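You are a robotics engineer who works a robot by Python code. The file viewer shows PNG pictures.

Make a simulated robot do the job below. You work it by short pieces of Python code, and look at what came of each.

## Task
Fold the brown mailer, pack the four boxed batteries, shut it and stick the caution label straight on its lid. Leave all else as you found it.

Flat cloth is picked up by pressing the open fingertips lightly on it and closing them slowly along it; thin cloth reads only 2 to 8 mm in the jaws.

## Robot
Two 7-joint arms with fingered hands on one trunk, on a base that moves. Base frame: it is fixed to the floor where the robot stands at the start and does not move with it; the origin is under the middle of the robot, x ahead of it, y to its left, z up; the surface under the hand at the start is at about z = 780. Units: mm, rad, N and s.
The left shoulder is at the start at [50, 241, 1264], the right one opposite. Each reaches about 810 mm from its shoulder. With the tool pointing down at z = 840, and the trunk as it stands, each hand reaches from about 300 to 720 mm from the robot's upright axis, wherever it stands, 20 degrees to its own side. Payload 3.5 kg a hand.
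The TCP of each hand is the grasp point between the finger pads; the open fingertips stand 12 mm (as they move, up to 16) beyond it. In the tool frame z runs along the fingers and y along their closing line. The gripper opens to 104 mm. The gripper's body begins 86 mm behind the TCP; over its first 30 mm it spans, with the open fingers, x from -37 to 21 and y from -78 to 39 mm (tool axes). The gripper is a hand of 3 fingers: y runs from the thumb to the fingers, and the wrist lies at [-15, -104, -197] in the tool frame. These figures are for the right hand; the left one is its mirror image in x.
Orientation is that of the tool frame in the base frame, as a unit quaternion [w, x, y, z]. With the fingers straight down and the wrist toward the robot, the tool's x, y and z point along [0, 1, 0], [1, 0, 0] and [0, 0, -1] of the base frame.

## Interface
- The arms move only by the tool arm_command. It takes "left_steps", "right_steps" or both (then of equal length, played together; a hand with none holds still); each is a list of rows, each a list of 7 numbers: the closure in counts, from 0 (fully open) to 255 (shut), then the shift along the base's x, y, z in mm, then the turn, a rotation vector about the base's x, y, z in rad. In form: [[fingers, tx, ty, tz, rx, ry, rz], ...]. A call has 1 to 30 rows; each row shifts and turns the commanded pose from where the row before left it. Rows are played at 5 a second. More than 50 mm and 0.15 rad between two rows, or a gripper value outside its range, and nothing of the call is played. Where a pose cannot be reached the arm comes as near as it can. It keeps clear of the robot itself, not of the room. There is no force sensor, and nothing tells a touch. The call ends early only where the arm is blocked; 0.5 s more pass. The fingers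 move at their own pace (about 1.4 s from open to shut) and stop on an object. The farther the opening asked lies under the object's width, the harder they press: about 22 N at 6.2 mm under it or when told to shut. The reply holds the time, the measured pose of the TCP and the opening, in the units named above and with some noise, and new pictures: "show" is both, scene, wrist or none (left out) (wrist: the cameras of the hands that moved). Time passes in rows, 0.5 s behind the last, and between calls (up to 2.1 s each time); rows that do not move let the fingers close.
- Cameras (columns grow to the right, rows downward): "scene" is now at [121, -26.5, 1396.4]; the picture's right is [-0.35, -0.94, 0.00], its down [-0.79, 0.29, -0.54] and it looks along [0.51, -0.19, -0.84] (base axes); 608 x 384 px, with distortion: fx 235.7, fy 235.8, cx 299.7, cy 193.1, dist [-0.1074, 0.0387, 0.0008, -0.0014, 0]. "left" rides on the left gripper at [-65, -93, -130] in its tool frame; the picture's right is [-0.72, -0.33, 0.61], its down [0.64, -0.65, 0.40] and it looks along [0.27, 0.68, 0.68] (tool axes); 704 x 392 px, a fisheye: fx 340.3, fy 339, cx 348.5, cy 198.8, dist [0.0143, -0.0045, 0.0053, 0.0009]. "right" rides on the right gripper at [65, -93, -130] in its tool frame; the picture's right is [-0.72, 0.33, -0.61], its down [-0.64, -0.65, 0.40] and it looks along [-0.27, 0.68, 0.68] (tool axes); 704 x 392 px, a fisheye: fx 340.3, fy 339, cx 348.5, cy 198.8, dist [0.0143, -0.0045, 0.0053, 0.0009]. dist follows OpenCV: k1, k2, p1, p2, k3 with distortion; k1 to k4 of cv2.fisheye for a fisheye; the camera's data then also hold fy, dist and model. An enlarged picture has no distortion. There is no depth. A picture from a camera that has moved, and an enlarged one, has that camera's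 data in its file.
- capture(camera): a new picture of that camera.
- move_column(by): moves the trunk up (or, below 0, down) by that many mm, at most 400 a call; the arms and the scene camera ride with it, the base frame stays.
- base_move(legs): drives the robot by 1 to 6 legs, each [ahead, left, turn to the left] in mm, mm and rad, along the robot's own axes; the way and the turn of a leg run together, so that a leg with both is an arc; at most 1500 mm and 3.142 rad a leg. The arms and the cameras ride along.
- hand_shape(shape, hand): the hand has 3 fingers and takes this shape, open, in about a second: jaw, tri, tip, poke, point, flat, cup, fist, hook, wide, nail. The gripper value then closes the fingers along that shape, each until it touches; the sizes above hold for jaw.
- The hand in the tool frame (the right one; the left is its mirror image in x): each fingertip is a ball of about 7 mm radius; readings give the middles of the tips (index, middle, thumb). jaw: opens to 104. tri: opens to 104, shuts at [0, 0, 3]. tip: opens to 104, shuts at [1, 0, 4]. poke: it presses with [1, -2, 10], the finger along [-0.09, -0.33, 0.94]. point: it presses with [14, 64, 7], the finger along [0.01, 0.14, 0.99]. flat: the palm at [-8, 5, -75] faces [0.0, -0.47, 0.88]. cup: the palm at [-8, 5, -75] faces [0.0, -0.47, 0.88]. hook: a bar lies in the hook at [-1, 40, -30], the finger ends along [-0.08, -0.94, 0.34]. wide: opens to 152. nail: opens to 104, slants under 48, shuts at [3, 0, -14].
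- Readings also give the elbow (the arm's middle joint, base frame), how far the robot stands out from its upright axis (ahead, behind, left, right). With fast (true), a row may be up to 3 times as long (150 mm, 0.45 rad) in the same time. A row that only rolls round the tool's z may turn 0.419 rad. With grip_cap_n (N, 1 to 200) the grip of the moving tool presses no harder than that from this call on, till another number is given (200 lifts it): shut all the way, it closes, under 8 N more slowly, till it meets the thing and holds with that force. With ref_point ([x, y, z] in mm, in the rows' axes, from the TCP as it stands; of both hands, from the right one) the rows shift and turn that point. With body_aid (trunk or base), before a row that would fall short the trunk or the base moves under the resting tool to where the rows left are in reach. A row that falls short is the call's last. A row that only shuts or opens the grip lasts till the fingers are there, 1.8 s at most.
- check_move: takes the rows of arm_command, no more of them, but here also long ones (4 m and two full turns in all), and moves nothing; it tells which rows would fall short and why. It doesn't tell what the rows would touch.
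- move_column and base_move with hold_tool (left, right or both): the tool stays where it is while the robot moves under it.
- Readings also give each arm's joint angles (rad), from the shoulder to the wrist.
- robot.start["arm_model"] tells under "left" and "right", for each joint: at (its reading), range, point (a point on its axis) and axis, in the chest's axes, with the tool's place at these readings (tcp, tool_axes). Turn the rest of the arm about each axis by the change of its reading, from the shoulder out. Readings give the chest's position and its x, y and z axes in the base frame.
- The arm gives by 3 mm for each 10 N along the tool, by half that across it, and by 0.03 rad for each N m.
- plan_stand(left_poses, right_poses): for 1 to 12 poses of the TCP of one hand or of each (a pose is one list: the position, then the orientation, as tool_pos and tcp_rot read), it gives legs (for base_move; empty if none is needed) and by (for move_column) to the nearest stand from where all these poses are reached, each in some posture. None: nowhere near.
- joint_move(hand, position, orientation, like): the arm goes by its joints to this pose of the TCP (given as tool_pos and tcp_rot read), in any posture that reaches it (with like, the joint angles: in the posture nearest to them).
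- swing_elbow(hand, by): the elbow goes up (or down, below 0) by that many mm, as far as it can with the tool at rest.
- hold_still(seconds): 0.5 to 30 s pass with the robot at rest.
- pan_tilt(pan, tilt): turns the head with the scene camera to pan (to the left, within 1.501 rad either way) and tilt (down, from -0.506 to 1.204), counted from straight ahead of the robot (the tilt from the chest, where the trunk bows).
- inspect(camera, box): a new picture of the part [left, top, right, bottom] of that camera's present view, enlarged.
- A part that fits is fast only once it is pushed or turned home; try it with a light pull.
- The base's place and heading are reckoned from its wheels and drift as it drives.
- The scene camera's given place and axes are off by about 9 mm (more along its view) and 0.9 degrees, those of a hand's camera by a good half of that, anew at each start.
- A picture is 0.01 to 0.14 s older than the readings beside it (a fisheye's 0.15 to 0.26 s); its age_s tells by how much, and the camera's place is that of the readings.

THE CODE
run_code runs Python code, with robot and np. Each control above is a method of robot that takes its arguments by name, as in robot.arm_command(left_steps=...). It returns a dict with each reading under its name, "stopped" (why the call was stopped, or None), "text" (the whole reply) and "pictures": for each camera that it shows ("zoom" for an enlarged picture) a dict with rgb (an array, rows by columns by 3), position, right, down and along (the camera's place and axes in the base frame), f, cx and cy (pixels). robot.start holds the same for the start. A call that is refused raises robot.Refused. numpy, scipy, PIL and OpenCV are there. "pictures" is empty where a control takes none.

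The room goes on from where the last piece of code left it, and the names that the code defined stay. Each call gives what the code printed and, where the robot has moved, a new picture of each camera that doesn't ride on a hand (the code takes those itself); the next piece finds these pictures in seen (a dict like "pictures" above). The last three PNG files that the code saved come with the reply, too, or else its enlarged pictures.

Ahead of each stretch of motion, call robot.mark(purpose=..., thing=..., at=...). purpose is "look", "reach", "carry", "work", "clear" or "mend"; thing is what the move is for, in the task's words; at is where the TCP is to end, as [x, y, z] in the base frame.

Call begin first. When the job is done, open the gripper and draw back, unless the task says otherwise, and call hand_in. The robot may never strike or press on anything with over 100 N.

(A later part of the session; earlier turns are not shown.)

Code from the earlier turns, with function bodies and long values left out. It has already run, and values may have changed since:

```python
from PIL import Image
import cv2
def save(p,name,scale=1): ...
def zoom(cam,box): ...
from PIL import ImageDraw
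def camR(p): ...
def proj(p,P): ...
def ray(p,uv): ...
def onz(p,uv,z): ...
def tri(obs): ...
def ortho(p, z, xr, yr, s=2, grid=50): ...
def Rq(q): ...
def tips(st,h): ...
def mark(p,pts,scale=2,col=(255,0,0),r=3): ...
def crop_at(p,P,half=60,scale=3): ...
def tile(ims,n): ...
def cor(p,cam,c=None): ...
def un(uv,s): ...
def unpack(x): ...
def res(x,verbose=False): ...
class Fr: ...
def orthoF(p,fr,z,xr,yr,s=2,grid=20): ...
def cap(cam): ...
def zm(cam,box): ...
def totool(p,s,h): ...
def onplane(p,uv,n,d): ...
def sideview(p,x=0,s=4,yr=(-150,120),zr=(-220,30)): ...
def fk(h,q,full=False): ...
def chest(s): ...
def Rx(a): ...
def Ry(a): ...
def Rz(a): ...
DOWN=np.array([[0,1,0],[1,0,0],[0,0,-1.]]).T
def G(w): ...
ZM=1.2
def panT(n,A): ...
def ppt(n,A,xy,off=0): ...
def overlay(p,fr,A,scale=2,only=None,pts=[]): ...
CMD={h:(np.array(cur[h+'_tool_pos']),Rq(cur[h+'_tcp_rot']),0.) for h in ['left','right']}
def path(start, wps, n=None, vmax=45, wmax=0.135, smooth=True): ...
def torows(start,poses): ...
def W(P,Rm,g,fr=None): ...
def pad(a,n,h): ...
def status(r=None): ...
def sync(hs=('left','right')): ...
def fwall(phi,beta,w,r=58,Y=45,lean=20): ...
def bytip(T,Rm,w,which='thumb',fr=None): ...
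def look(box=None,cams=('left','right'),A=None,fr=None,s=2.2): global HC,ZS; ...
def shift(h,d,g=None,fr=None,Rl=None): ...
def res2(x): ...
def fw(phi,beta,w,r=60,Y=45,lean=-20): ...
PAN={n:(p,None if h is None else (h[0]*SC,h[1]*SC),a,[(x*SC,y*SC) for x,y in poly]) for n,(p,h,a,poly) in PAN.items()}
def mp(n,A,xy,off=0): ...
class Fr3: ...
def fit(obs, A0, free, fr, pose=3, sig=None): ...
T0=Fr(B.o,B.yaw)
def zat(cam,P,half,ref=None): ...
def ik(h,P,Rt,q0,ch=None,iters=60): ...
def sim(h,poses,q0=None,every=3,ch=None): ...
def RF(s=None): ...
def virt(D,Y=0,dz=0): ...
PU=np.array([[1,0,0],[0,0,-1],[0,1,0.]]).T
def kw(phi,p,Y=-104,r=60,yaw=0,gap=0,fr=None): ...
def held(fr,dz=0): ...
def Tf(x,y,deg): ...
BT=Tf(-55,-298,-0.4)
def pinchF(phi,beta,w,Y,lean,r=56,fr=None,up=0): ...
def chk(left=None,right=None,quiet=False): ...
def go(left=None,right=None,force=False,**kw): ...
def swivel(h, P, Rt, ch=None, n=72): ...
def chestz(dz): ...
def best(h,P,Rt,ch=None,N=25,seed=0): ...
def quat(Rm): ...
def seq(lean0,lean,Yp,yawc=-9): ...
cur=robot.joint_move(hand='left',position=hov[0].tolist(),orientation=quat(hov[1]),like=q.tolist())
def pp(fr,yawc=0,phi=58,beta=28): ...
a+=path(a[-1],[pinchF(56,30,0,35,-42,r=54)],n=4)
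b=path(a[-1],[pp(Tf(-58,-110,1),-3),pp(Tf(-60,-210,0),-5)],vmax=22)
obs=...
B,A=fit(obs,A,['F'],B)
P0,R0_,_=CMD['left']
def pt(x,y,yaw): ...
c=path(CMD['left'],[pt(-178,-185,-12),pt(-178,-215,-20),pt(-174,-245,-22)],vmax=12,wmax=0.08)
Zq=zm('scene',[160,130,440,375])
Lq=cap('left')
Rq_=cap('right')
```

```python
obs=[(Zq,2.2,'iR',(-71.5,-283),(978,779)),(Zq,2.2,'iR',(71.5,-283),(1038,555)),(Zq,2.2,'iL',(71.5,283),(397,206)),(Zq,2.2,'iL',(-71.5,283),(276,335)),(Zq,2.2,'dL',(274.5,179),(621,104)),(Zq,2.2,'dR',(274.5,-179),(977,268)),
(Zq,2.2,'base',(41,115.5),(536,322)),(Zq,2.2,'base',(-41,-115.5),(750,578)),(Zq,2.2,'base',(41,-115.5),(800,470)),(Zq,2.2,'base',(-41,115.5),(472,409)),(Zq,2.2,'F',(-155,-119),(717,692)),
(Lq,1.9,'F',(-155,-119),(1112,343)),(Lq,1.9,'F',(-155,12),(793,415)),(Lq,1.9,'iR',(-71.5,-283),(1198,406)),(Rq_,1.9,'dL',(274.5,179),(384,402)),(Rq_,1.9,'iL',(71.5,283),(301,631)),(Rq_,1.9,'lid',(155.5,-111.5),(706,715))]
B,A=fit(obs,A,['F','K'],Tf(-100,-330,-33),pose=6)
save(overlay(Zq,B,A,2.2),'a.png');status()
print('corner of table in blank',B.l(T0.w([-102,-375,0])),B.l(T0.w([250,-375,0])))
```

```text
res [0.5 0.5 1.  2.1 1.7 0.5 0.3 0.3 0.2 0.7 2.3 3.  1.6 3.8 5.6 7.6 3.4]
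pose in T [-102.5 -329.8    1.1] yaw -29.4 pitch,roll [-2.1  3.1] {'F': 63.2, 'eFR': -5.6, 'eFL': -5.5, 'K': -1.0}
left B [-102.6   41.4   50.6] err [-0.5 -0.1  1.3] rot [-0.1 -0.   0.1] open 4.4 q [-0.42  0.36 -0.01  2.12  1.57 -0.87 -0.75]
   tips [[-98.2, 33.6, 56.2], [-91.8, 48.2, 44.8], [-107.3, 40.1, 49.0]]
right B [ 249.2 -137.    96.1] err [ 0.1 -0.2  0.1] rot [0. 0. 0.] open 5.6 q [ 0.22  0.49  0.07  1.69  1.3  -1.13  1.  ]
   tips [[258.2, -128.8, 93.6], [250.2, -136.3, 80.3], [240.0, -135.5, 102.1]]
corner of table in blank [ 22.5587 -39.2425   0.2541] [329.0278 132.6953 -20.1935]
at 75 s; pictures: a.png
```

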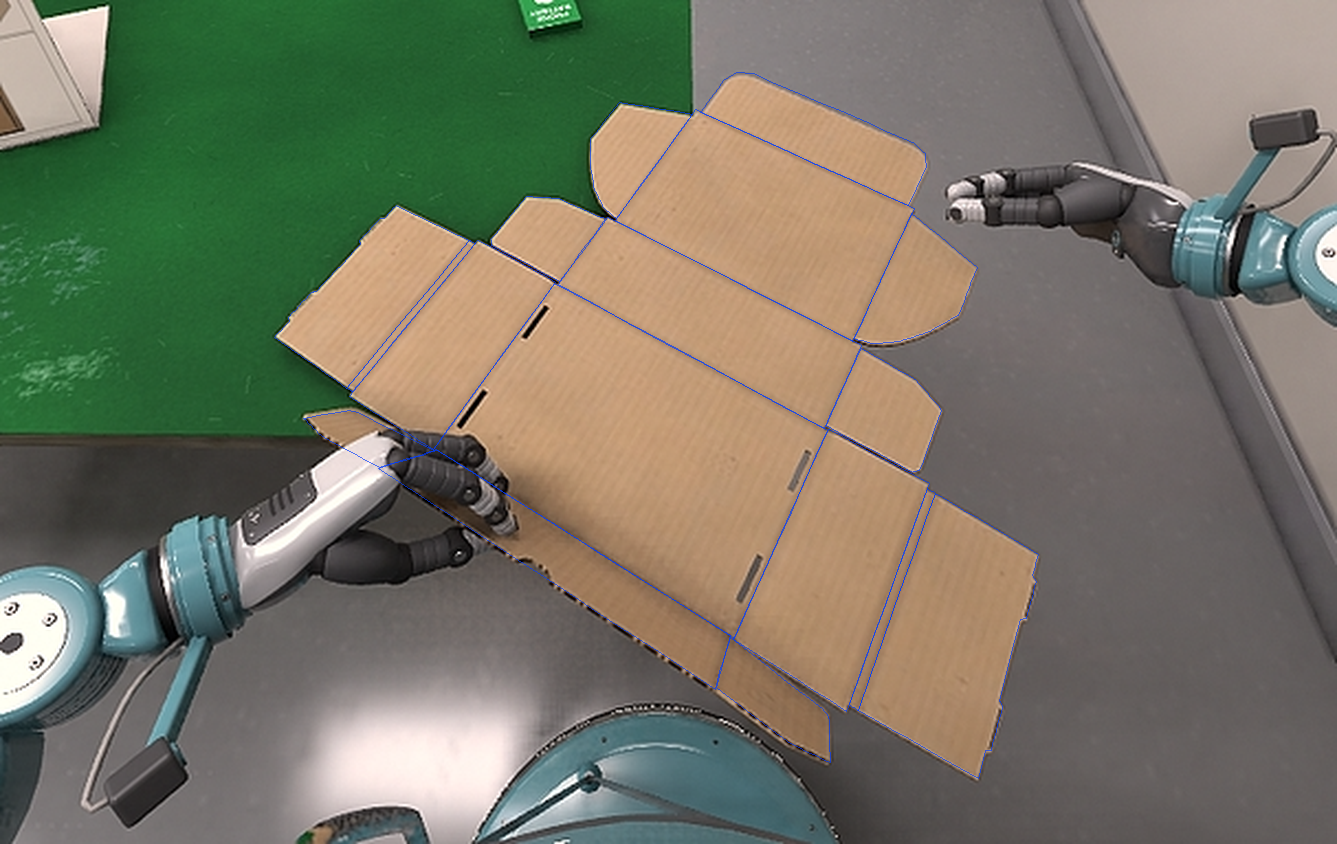

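```python
P0,R0_,_=CMD['left']
c=path(CMD['left'],[pt(-160,-215,4),pt(-140,-190,9)],vmax=9,wmax=0.05)
robot.mark(purpose='carry',thing='brown mailer (back onto the table corner)',at=c[-1][0].tolist())
r=go(c)
look(box=[150,120,440,340],A=A,fr=Tf(-58,-264,-20),cams=())
```

```text
left B [-99.1 106.   47.9] err [ 0.4 -0.   2.1] rot [-0.5  0.1 -0.5] open 4.4 q [-0.41  0.37  0.12  2.07  1.66 -0.84 -0.74]
   tips [[-93.7, 101.7, 51.3], [-87.3, 114.0, 42.2], [-102.7, 105.1, 44.1]]
right B [ 249.2 -137.1   96. ] err [-0.  -0.3  0. ] rot [0. 0. 0.] open 5.6 q [ 0.22  0.49  0.07  1.69  1.3  -1.13  1.  ]
   tips [[258.1, -128.9, 93.5], [250.1, -136.4, 80.2], [240.0, -135.5, 102.0]]
at 77 s; pictures: scene, a.png
```

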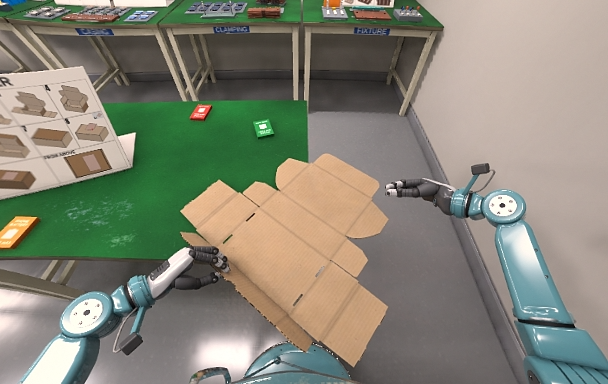

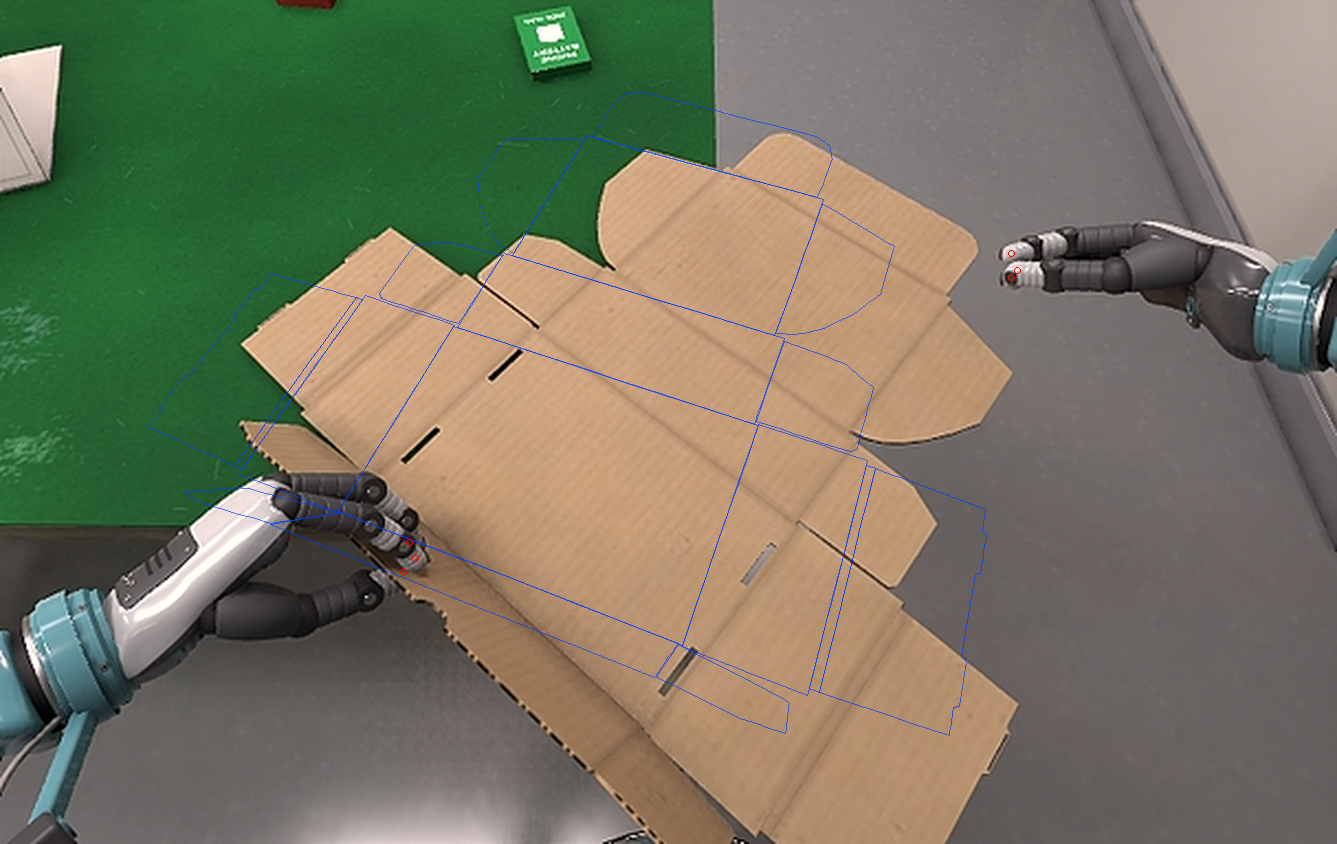

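```python
Lq=cap('left')
obs=[(ZS,2.2,'iR',(71.5,-283),(1018,705)),(ZS,2.2,'iL',(71.5,283),(390,228)),(ZS,2.2,'iL',(-71.5,283),(241,343)),(ZS,2.2,'dL',(274.5,179),(647,150)),(ZS,2.2,'dR',(274.5,-179),(1012,374)),
(ZS,2.2,'base',(41,115.5),(505,365)),(ZS,2.2,'base',(-41,-115.5),(678,672)),(ZS,2.2,'base',(41,-115.5),(758,564)),(ZS,2.2,'base',(-41,115.5),(420,445)),(ZS,2.2,'F',(-155,-119),(593,772)),(ZS,2.2,'eFL',(-137,192),(239,423))]
B,A=fit(obs,A,['F','K'],Tf(-90,-280,-42),pose=6)
save(overlay(ZS,B,A,2.2),'a.png');save(overlay(Lq,B,A,1.9),'b.png');status()
print('corner of table in blank',B.l(T0.w([-102,-375,0])),B.l(T0.w([250,-375,0])),B.l(T0.w([-102,-175,0])))
```

```text
res [0.1 0.4 0.6 1.1 0.1 0.8 0.2 0.5 0.7 0.8 0.4]
pose in T [ -83.2 -284.9    0.5] yaw -38.9 pitch,roll [-0.5  0.8] {'F': 62.9, 'eFR': -5.6, 'eFL': -5.5, 'K': -1.0}
left B [-103.    38.8   51. ] err [ 0.4 -0.1  2.1] rot [-0.5  0.1 -0.5] open 4.4 q [-0.41  0.37  0.12  2.07  1.66 -0.84 -0.74]
   tips [[-97.0, 35.4, 54.4], [-92.5, 48.9, 45.9], [-106.4, 37.6, 47.1]]
right B [ 280.  -145.2   97.5] err [ 0.  -0.3  0. ] rot [0. 0. 0.] open 5.6 q [ 0.22  0.49  0.07  1.69  1.3  -1.13  1.  ]
   tips [[287.5, -135.5, 95.6], [281.0, -143.7, 81.8], [270.5, -145.5, 103.4]]
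corner of table in blank [ 41.95   -81.979    0.3844] [315.878  139.0078  -5.2981] [-83.6398  73.6672  -0.813 ]
at 77 s; pictures: a.png, b.png
```

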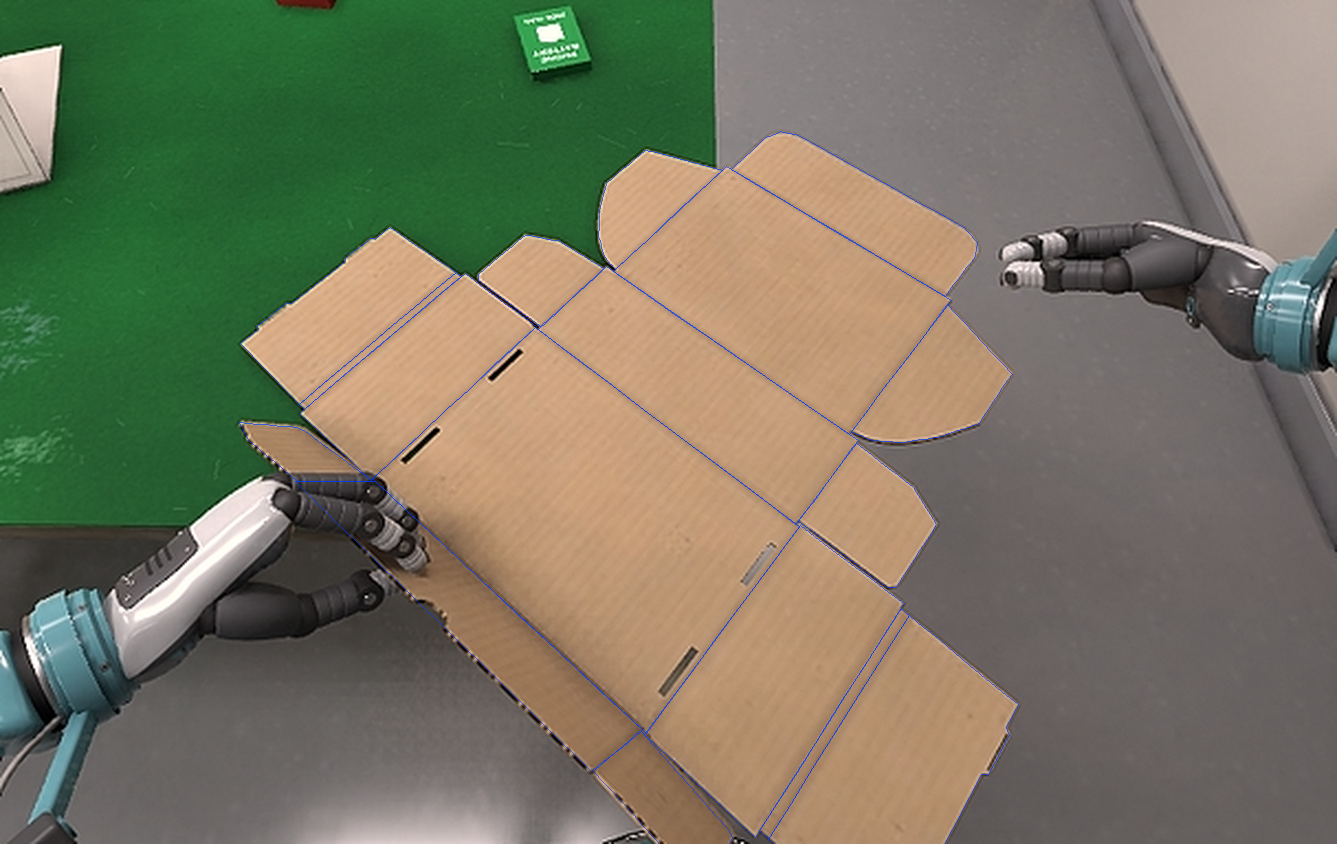

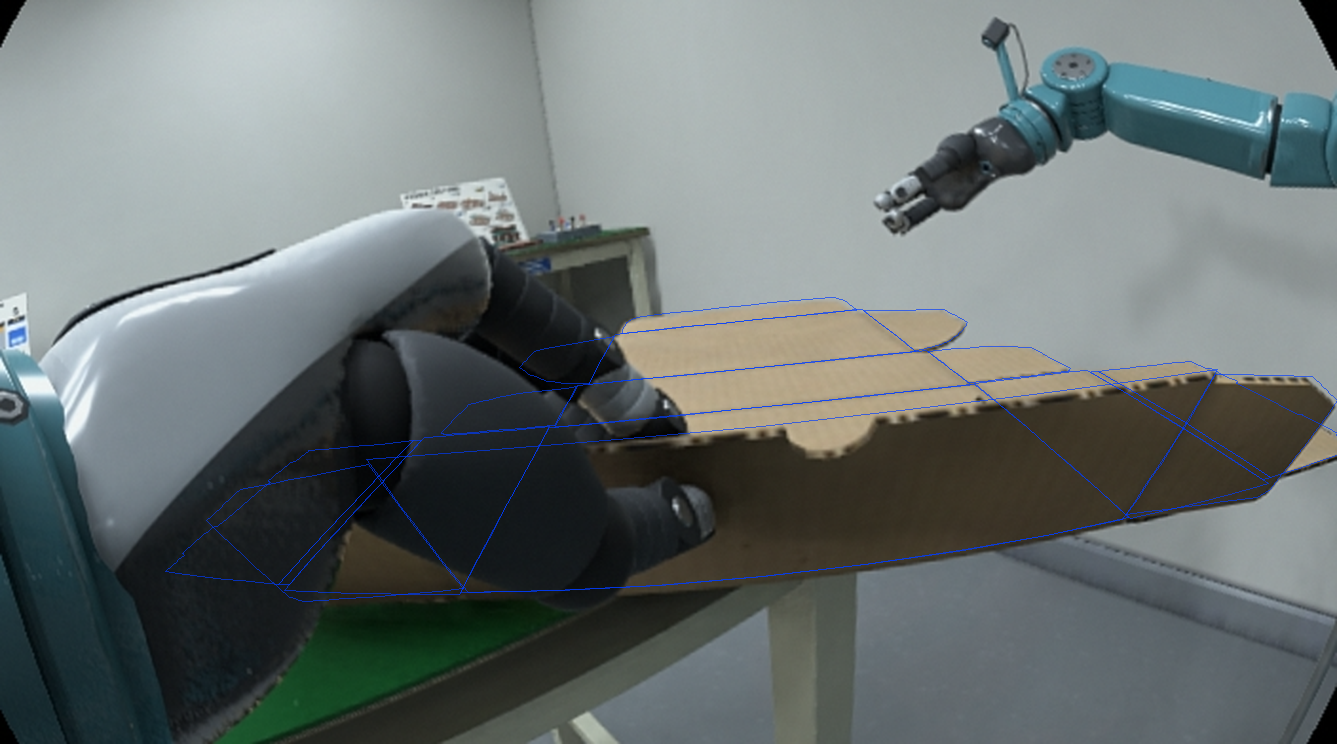

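```python
P0,R0_,_=CMD['left']; P0=P0+[0,0,3.5]
c=path(CMD['left'],[pt(-139,-190,4),pt(-137,-188,13)],vmax=9,wmax=0.045)
r=go(c)
look(box=[150,120,440,340],A=A,fr=Tf(-58,-264,-24),cams=())
```

```text
left B [-102.2   43.5   53.8] err [0.1 1.1 1.5] rot [-0.2  0.1  0. ] open 4.0 q [-0.53  0.25  0.12  2.18  1.5  -0.65 -0.66]
   tips [[-94.4, 41.2, 57.6], [-94.4, 55.8, 48.8], [-106.1, 41.3, 50.4]]
right B [ 280.  -145.3   97.6] err [ 0.1 -0.3  0.1] rot [0. 0. 0.] open 5.6 q [ 0.22  0.49  0.07  1.69  1.3  -1.13  1.  ]
   tips [[287.6, -135.6, 95.7], [281.1, -143.7, 81.9], [270.6, -145.6, 103.5]]
at 78 s; pictures: scene, a.png
```

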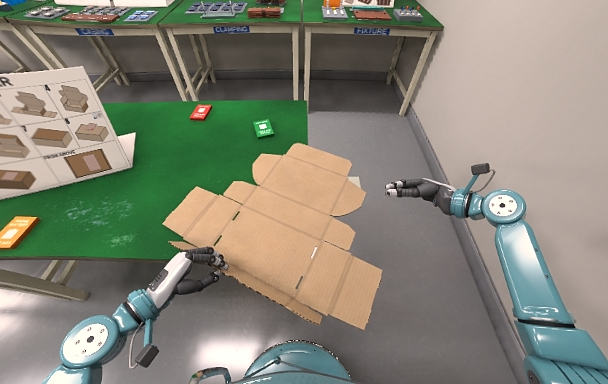

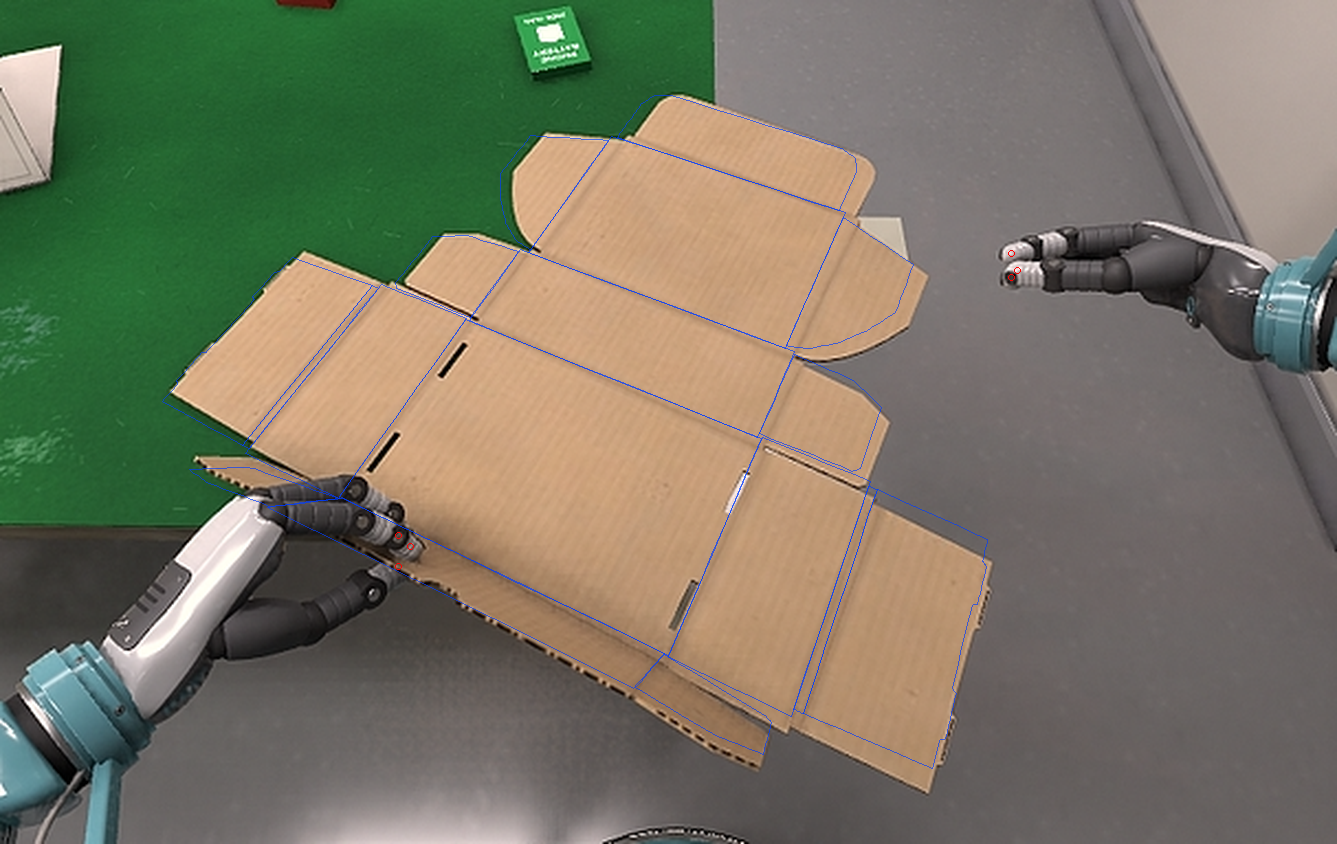

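```python
obs=[(ZS,2.2,'iR',(71.5,-283),(992,561)),(ZS,2.2,'iR',(-71.5,-283),(930,793)),(ZS,2.2,'iL',(71.5,283),(304,252)),(ZS,2.2,'iL',(-71.5,283),(170,391)),(ZS,2.2,'dL',(274.5,179),(546,133)),(ZS,2.2,'dR',(274.5,-179),(928,275)),
(ZS,2.2,'base',(41,115.5),(453,360)),(ZS,2.2,'base',(-41,-115.5),(684,605)),(ZS,2.2,'base',(-41,115.5),(383,452)),(ZS,2.2,'F',(-155,-119),(642,699)),(ZS,2.2,'eFL',(-137,192),(195,458))]
A['K']=0
B,A=fit(obs,A,['F'],Tf(-58,-266,-26))
print('corner of table in blank',B.l(T0.w([-102,-375,0])))
def handS(h,w):
    t=np.clip(w/104.,0,1); S=[];N=[]
    def L(o,s): return np.array(s,float)*(1-t)+np.array(o,float)*t
    def chain(nm,pts,rs,k=3):
        for i in range(len(pts)-1):
            for u in np.linspace(0,1,k,endpoint=False): S.append([*(pts[i]*(1-u)+pts[i+1]*u),rs[i]*(1-u)+rs[i+1]*u]);N.append(nm+str(i))
        S.append([*pts[-1],rs[-1]]);N.append(nm+'E')
    chain('idx',[L((6,59,3),(6,7,4)),L((8,55,-10),(8,17,-9)),L((10,47,-32),(10,30,-29)),np.array([12,27,-75.])],[7,8,9,11])
    chain('mid',[L((-11,59,4),(-11,7,4)),L((-13,57,-11),(-13,20,-10)),L((-15,52,-37),(-15,38,-33)),np.array([-17,29,-80.])],[7,8,9,11])
    chain('thb',[L((0,-60,2),(0,-8,3)),L((0,-54,-17),(0,-19,-14)),L((0,-45,-50),(0,-27,-45)),L((0,-38,-75),(0,-24,-72))],[8,10,13,20])
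    chain('palmA',[np.array([8,20,-82.]),np.array([2,-48,-125.])],[14,20],5)
    chain('palmB',[np.array([-17,22,-86.]),np.array([-24,-46,-128.])],[14,20],5)
    chain('wrist',[np.array([-15,-64,-145.]),np.array([-15,-104,-197.])],[38,52],2)
    chain('cam',[np.array([68,-101,-139.]),np.array([20,-80,-145.])],[22,9],3)
    S=np.array(S)
    if h=='left': S[:,0]*=-1
    return S,N
def handW(h,pose):
    S,N=handS(h,104*(1-pose[2]/255.)); return S[:,:3]@pose[1].T+pose[0],S[:,3],N
def pdist(n,A,Pl):
    T=panT(n,A); q=(Pl-T[:3,3])@T[:3,:3]; poly=np.array(PAN[n][3],np.float32)
    d2=np.array([max(0,-cv2.pointPolygonTest(poly,(float(x),float(y)),True)) for x,y in q[:,:2]])
    dz=q[:,2]-ZM
    return np.hypot(d2,dz)-1,dz
def clear(h,pose,A,fr=None,thr=8,table=True):
    fr=fr or B; C,Rr,N=handW(h,pose); Pl=fr.l(C); out=[]
    for n in PAN:
        d,dz=pdist(n,A,Pl); d=d-Rr; k=np.argmin(d)
        if d[k]<thr: out.append('%s%s:%s %.0f'%(n,'+' if dz[k]>0 else '-',N[k],d[k]))
    if table:
        Pt=T0.l(C); dd=np.linalg.norm(np.stack([np.maximum(-102-Pt[:,0],0),np.maximum(-375-Pt[:,1],0),np.maximum(Pt[:,2],0)],1),axis=1)-Rr;k=np.argmin(dd)
        if dd[k]<thr: out.append('TABLE:%s %.0f'%(N[k],dd[k]))
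    return out
def hh(pl,pr):
    a,ra,na=handW('left',pl);b,rb,nb=handW('right',pr);D=np.linalg.norm(a[:,None]-b[None],axis=2)-ra[:,None]-rb[None];i,j=np.unravel_index(D.argmin(),D.shape);return round(D[i,j]),na[i],nb[j]
def drawhands(im,p,scale):
    I=Image.fromarray(im);D=ImageDraw.Draw(I,'RGBA')
    for h in ['left','right']:
        C,Rr,N=handW(h,(np.array(cur[h+'_tool_pos']),Rq(cur[h+'_tcp_rot']),G(max(cur[h+'_opening'],0))))
        for c,r_ in zip(C,Rr):
            u,v=(proj(p,c)[0]+.5)*scale; rr=r_*p['f']/((c-p['position'])@p['along'])*scale
            if rr>0: D.ellipse([u-rr,v-rr,u+rr,v+rr],outline=(255,0,0,110))
    return np.array(I)
z1=zat('scene',cur['right_tool_pos']+np.array([-20,-70,20]),45);save(drawhands(overlay(z1,B,A,2,only=[]),z1,2),'a.png')
z1=zat('scene',cur['left_tool_pos']+np.array([-50,70,40]),50);save(drawhands(overlay(z1,B,A,2,only=[]),z1,2),'b.png')
```

```text
res [0.3 1.4 1.1 1.9 1.3 0.5 0.5 1.3 1.  8.  1. ]
pose in T [ -61.2 -266.2    0. ] yaw -26.1 pitch,roll [0. 0.] {'F': 64.7, 'eFR': -5.6, 'eFL': -5.5, 'K': 0.0}
corner of table in blank [  11.3177 -115.6923    0.    ]
at 78 s; pictures: a.png, b.png
```

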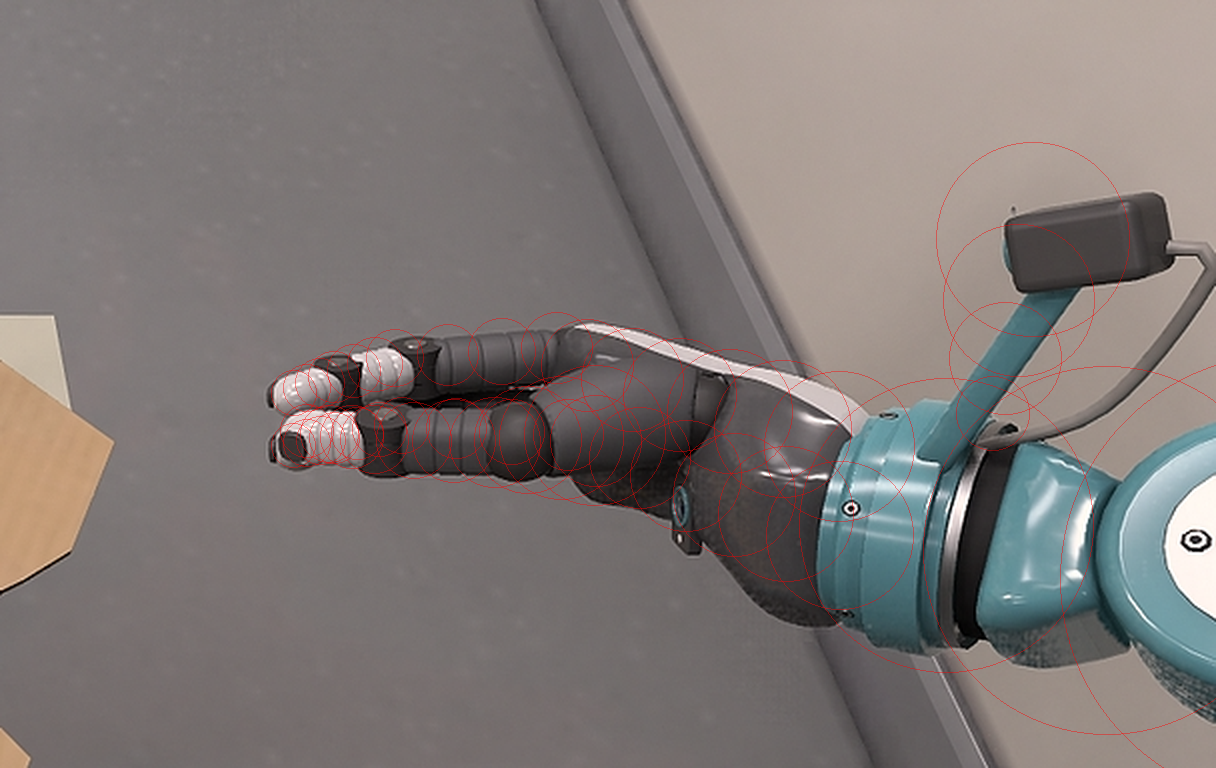

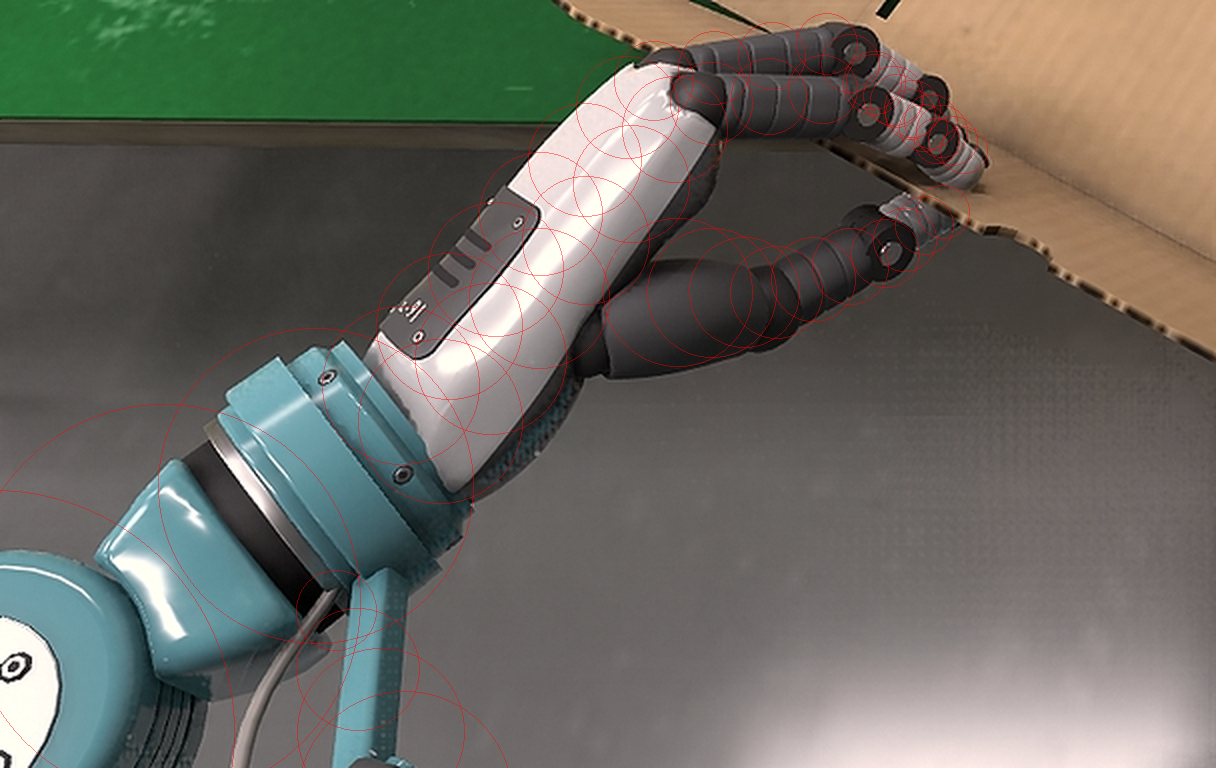

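```python
def handS(h,w):
    t=np.clip(w/104.,0,1); S=[];N=[]
    def L(o,s): return np.array(s,float)*(1-t)+np.array(o,float)*t
    def chain(nm,pts,rs,k=3):
        for i in range(len(pts)-1):
            for u in np.linspace(0,1,k,endpoint=False): S.append([*(pts[i]*(1-u)+pts[i+1]*u),rs[i]*(1-u)+rs[i+1]*u]);N.append(nm+str(i))
        S.append([*pts[-1],rs[-1]]);N.append(nm+'E')
    chain('idx',[L((6,59,3),(6,7,4)),L((8,55,-10),(8,17,-9)),L((10,47,-32),(10,29,-29)),np.array([12,27,-75.])],[7,7.5,9,10])
    chain('mid',[L((-11,59,4),(-11,7,4)),L((-13,57,-11),(-13,20,-10)),L((-15,52,-37),(-15,36,-33)),np.array([-17,29,-80.])],[7,7.5,9,10])
    chain('thb',[L((0,-60,2),(0,-8,3)),L((0,-54,-17),(0,-19,-14)),L((0,-45,-50),(0,-28,-48)),L((0,-38,-75),(0,-29,-74)),np.array([0,-28,-98.])],[8,10,12,17,15])
    chain('palmA',[np.array([8,20,-82.]),np.array([2,-48,-125.])],[14,20],5)
    chain('palmB',[np.array([-17,22,-86.]),np.array([-24,-46,-128.])],[14,20],5)
    chain('wrist',[np.array([-15,-64,-145.]),np.array([-15,-104,-197.])],[36,50],2)
    chain('cam',[np.array([70,-106,-145.]),np.array([20,-80,-145.])],[22,9],3)
    S=np.array(S)
    if h=='left': S[:,0]*=-1
    return S,N
def touch(h,pose,pan,A,n,fr=None,gap=0):
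    # slide the pose along n (blank frame) till the hand just touches the panel
    fr=fr or B; P=pose[0]+fr.R@n*25
    for i in range(40):
        C,Rr,N=handW(h,(P,pose[1],pose[2])); d=(pdist(pan,A,fr.l(C))[0]-Rr).min()-gap
        if abs(d)<0.1: break
        P=P-fr.R@n*d
    return (P,pose[1],pose[2])
def kwt(a,p,Y,yaw,r=60,gap=0):
    n=np.array([np.sin(np.radians(a)),0,-np.cos(np.radians(a))])
    return touch('right',kw(a,p,Y=Y,r=r,yaw=yaw),'K',dict(A,K=a),n,gap=gap)
KS=[(0,-12,-98,0),(20,-8,-98,2),(45,0,-96,5),(70,10,-90,9),(90,20,-80,10),(105,28,-68,8),(120,34,-58,5),(135,40,-55,2),(148,44,-55,0)]
RH=Ry(-6)@DOWN@Ry(-40)
holdL=W([-7,10,15.5],RH,G(52))
print('hold',clear('left',holdL,A))
for a,p,Y,y in KS:
    q=kwt(a,p,Y,y); print(a,B.l(q[0]).round(),clear('right',q,dict(A,K=a),thr=6),'| L',clear('left',holdL,dict(A,K=a))[1:],hh(holdL,q))
pl=path(CMD['left'],[shift('left',[0,0,-2],G(36))],n=4)
pl+=path(pl[-1],[pinchF(65,15,40,50,-42,up=45),W([-60,35,108],RH,G(52)),W([-12,15,65],RH,G(52)),W([-7,10,30],RH,G(52))],vmax=30)
q0=kwt(0,-12,-98,0,gap=14)
pr=path(CMD['right'],[W([175,-235,70],Rz(5)@Ry(-25)@Rx(5)@PU,250),W([145,-245,-25],Rx(10)@PU,250),(q0[0]+B.R@[0,-85,-14],q0[1],250),q0],vmax=35)
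for i,q in enumerate(pr): print(i,B.l(q[0]).round(),clear('right',q,A,thr=12))
for i,q in enumerate(pl): print(i,B.l(q[0]).round(),clear('left',q,A,thr=8))
fold=path(q0,[kwt(*k) for k in KS],vmax=14)
chk(pl,pr+fold);sim('right',pr+fold,every=4);sim('left',pl,every=4);
```

```text
hold ['base+:mid0 -0', 'TABLE:mid0 2']
0 [138. -98. -26.] ['K-:thb1 -0', 'eKR-:thb3 -4'] | L ['TABLE:mid0 2'] (135, 'idx0', 'mid0')
20 [140. -98.  -5.] ['K-:thb1 -0', 'eKR-:thb3 -7'] | L ['TABLE:mid0 2'] (131, 'idx0', 'mid0')
45 [134. -96.  21.] ['K-:thb1 0', 'lid-:thb1 4', 'eKR-:thb3 -5', 'dR-:thb1 3'] | L ['TABLE:mid0 2'] (123, 'idx0', 'mid0')
70 [117. -90.  63.] ['K-:mid0 -0', 'lid-:thb1 -2', 'eKR-:palmB0 0', 'dR-:thb3 -7'] | L ['TABLE:mid0 2'] (113, 'idx0', 'mid0')
90 [ 97. -80.  70.] ['K-:mid0 -0', 'eKR-:mid1 2', 'dR-:wrist0 -7'] | L ['TABLE:mid0 2'] (97, 'idx0', 'mid0')
105 [ 82. -68.  71.] ['K-:mid2 0', 'eKR-:mid2 0'] | L ['TABLE:mid0 2'] (81, 'idx0', 'mid0')
120 [ 68. -58.  68.] ['K-:mid2 -0', 'eKR-:mid2 5'] | L ['K+:idx2 8', 'lid+:idxE 4', 'TABLE:mid0 2'] (66, 'idx0', 'mid0')
135 [ 53. -55.  60.] ['K-:mid2 0'] | L ['K+:mid2 -9', 'lid-:palmA0 -14', 'tuck+:wrist0 3', 'dL+:wrist0 -5', 'TABLE:mid0 2'] (55, 'idx1', 'thb0')
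148 [ 42. -55.  49.] ['K-:mid1 -0', 'lid-:mid2 6'] | L ['K+:idx1 -8', 'lid-:wrist0 -28', 'tuck-:wrist0 -15', 'dL-:wrist0 -30', 'TABLE:mid0 2'] (47, 'idx0', 'thb0')
0 [ 216. -231.   97.] []
1 [ 205. -231.   93.] []
2 [ 194. -232.   87.] []
3 [ 184. -233.   79.] []
4 [ 174. -235.   69.] []
5 [ 164. -240.   47.] []
6 [ 154. -245.   14.] []
7 [ 147. -246.  -17.] []
8 [ 143. -234.  -37.] []
9 [ 139. -198.  -52.] []
10 [ 137. -165.  -54.] []
11 [ 136. -132.  -51.] []
12 [138. -98. -40.] ['eKR-:thb3 10', 'iR+:wrist0 8']
0 [-103.   37.   52.] ['F+:mid0 0']
1 [-103.   37.   51.] ['F+:mid0 4']
2 [-103.   37.   51.] []
3 [-103.   37.   50.] []
4 [-115.   47.   67.] []
5 [-120.   51.   82.] []
6 [-121.   52.   92.] []
7 [-109.   49.  101.] []
8 [-74.  40. 107.] []
9 [-47.  30. 105.] []
10 [-23.  21.  84.] []
11 [-11.  14.  60.] []
12 [-7. 10. 30.] []
28 rows: ['every row is in reach']
0 [ 0.18  0.47  0.09  1.73  1.3  -1.14  1.13] err 0.000 reach 420
4 [ 0.01  0.37  0.15  1.79  1.33 -1.15  1.5 ] err 0.000 reach 407
8 [ 0.02  0.28  0.11  1.41  1.46 -1.2   1.48] err 0.000 reach 480
12 [ 0.19  0.08 -0.06  1.28  1.28 -1.03  1.55] err 0.000 reach 499
16 [ 0.21  0.16 -0.15  1.59  1.05 -1.18  1.95] err 0.000 reach 447
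20 [ 0.31  0.21 -0.26  1.83  0.86 -1.46  2.28] err 0.000 reach 399
24 [ 0.47  0.1  -0.54  1.92  0.51 -1.81  2.66] err 0.000 reach 381
27 [ 0.5  -0.01 -0.7   1.85  0.32 -1.97  2.86] err 0.000 reach 396
0 [-0.54  0.25  0.13  2.18  1.51 -0.65 -0.68] err 0.000 reach 320
4 [-0.51  0.39  0.18  2.22  1.51 -0.75 -0.52] err 0.001 reach 311
8 [-0.06  0.69 -0.06  2.21  1.34 -1.04  0.1 ] err 0.000 reach 312
12 [ 0.15  0.5  -0.33  1.9   1.17 -0.97  0.02] err 0.000 reach 385
at 78 s; pictures: scene
```

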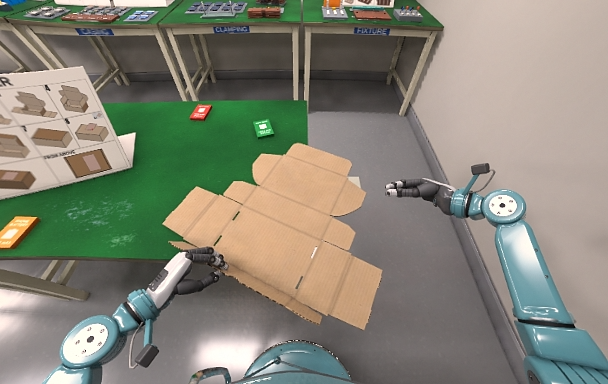

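```python
robot.mark(purpose='reach',thing='back wall and base of the mailer',at=q0[0].tolist())
pr2=[CMD['right']]*3+pr
r=go(pl,pr2)
look(box=[150,120,440,340],A=A,cams=('left','right'))
```

```text
left B [-7.2  9.6 29.9] err [-0.2 -0.4 -0.1] rot [-0.2  0.1  0.1] open 51.2 q [ 0.14  0.48 -0.31  1.89  1.16 -0.98  0.01]
   tips [[25.7, 2.9, 33.7], [26.4, 16.0, 22.4], [-39.7, 8.0, 23.9]]
right B [138.1 -98.2 -40.1] err [ 0.6 -0.2  0. ] rot [-0.2  0.1  0.1] open 2.3 q [ 0.22  0.2  -0.25  1.28  1.44 -0.9   1.59]
   tips [[143.8, -92.5, -46.7], [127.0, -93.2, -46.5], [138.3, -96.6, -30.8]]
at 83 s; pictures: scene, a.png, b.png, c.png
```

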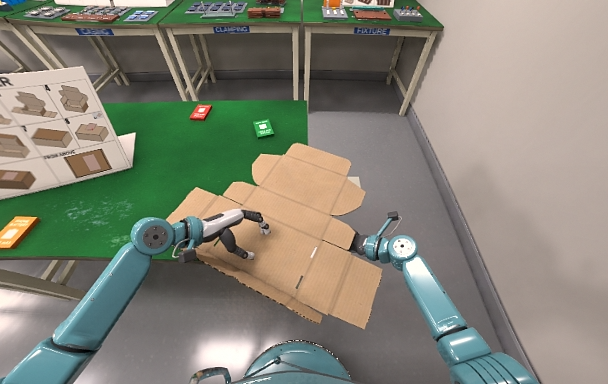

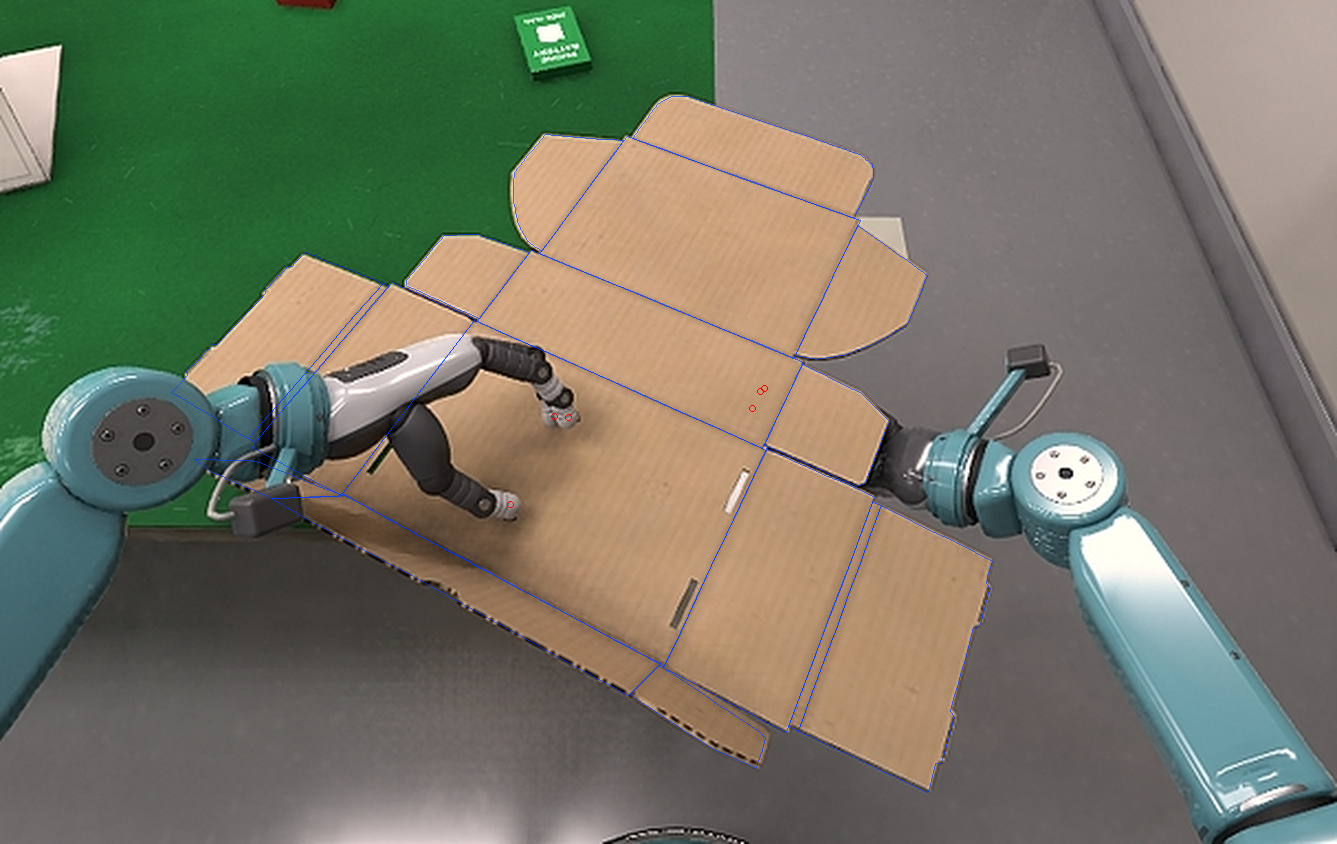

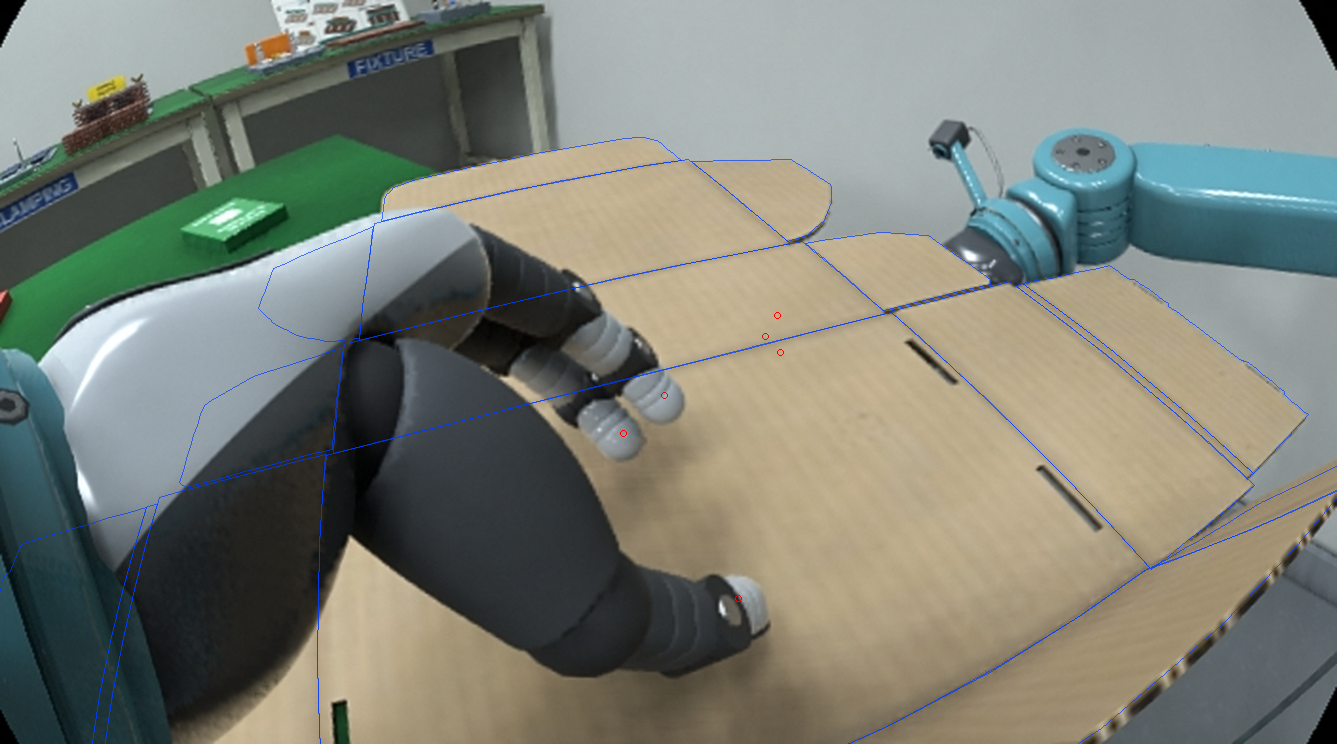

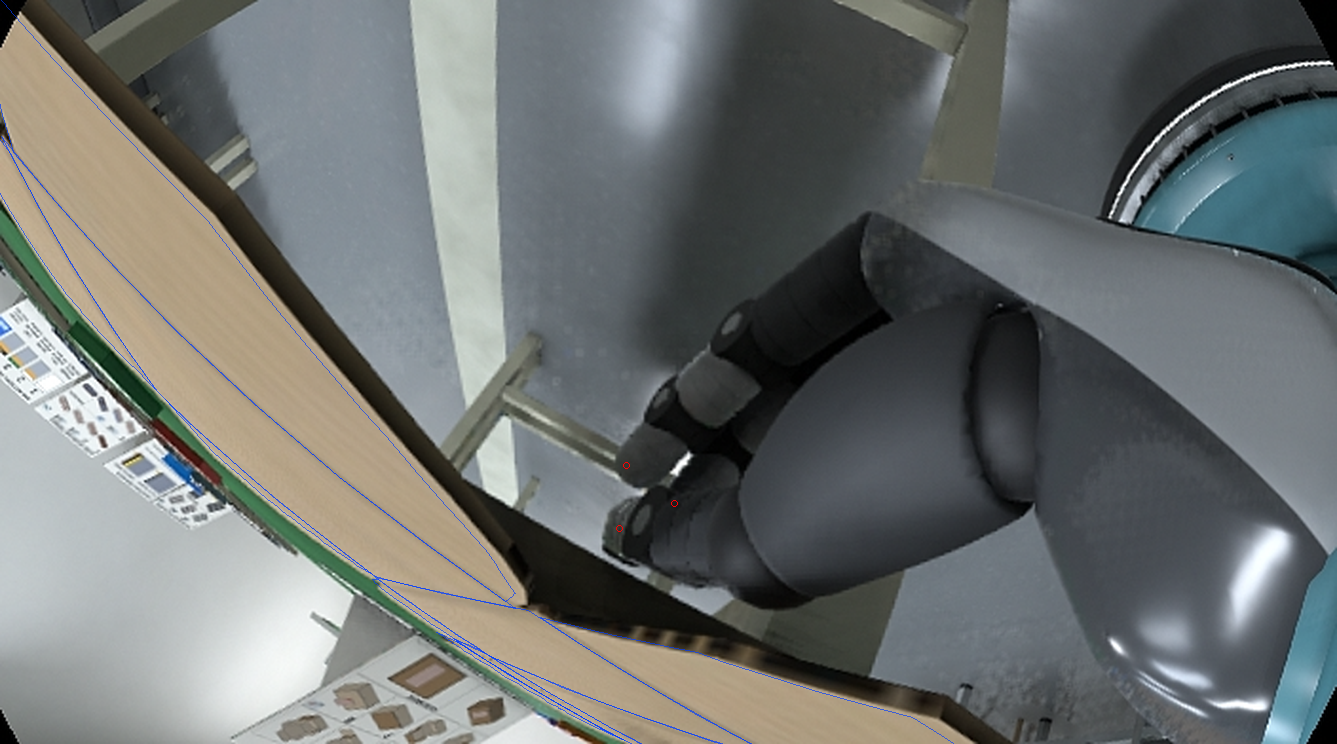

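```python
KS=[(0,-12,-98,0),(20,-8,-98,2),(45,0,-96,5),(60,5,-93,8),(75,12,-86,10),(90,19,-72,11),(105,26,-55,10),(118,31,-42,8),(135,35,-38,6),(147,37,-38,4)]
KP=[kwt(*k,r=57) for k in KS]
pl=path(CMD['left'],[W([-7,10,17],RH,G(52)),W([-7,10,10.5],RH,G(52))],vmax=6)
robot.mark(purpose='work',thing='back wall of the mailer (fold up)',at=KP[7][0].tolist())
r=go(pl)
pr=path(CMD['right'],KP[:4],vmax=13)
assert chk(right=pr+path(pr[-1],KP[4:],vmax=13))
r=go(right=pr)
A['K']=60
look(box=[150,90,440,320],A=A,cams=('left',))
```

```text
left B [-7.2 12.  16.8] err [-0.2  2.   6.3] rot [-0.3 -0.3  0. ] open 51.6 q [ 0.14  0.47 -0.32  1.84  1.19 -0.96 -0.04]
   tips [[25.7, 5.2, 20.8], [26.8, 17.0, 11.0], [-40.1, 9.1, 12.7]]
right B [137.6 -98.4 -40.2] err [ 0.1 -0.4 -0.1] rot [-0.1  0.   0.2] open 2.3 q [ 0.22  0.22 -0.27  1.28  1.45 -0.88  1.59]
   tips [[143.3, -92.7, -46.8], [126.5, -93.4, -46.6], [137.8, -96.9, -30.9]]
17 rows: ['every row is in reach']
left B [-4.1 11.6 18.5] err [2.9 1.6 8. ] rot [-0.3 -0.5  0.5] open 51.6 q [ 0.14  0.47 -0.31  1.85  1.18 -0.96 -0.04]
   tips [[28.8, 5.1, 22.7], [29.8, 18.3, 12.0], [-36.8, 8.1, 13.1]]
right B [125.2 -93.2  53.2] err [-0.2 -0.2 -1. ] rot [ 0.3  0.2 -0.1] open 3.1 q [ 0.34  0.38 -0.4   1.77  1.05 -1.2   2.3 ]
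   tips [[130.4, -88.9, 45.3], [113.8, -91.8, 45.7], [125.1, -88.9, 65.7]]
at 87 s; pictures: scene, a.png, b.png
```

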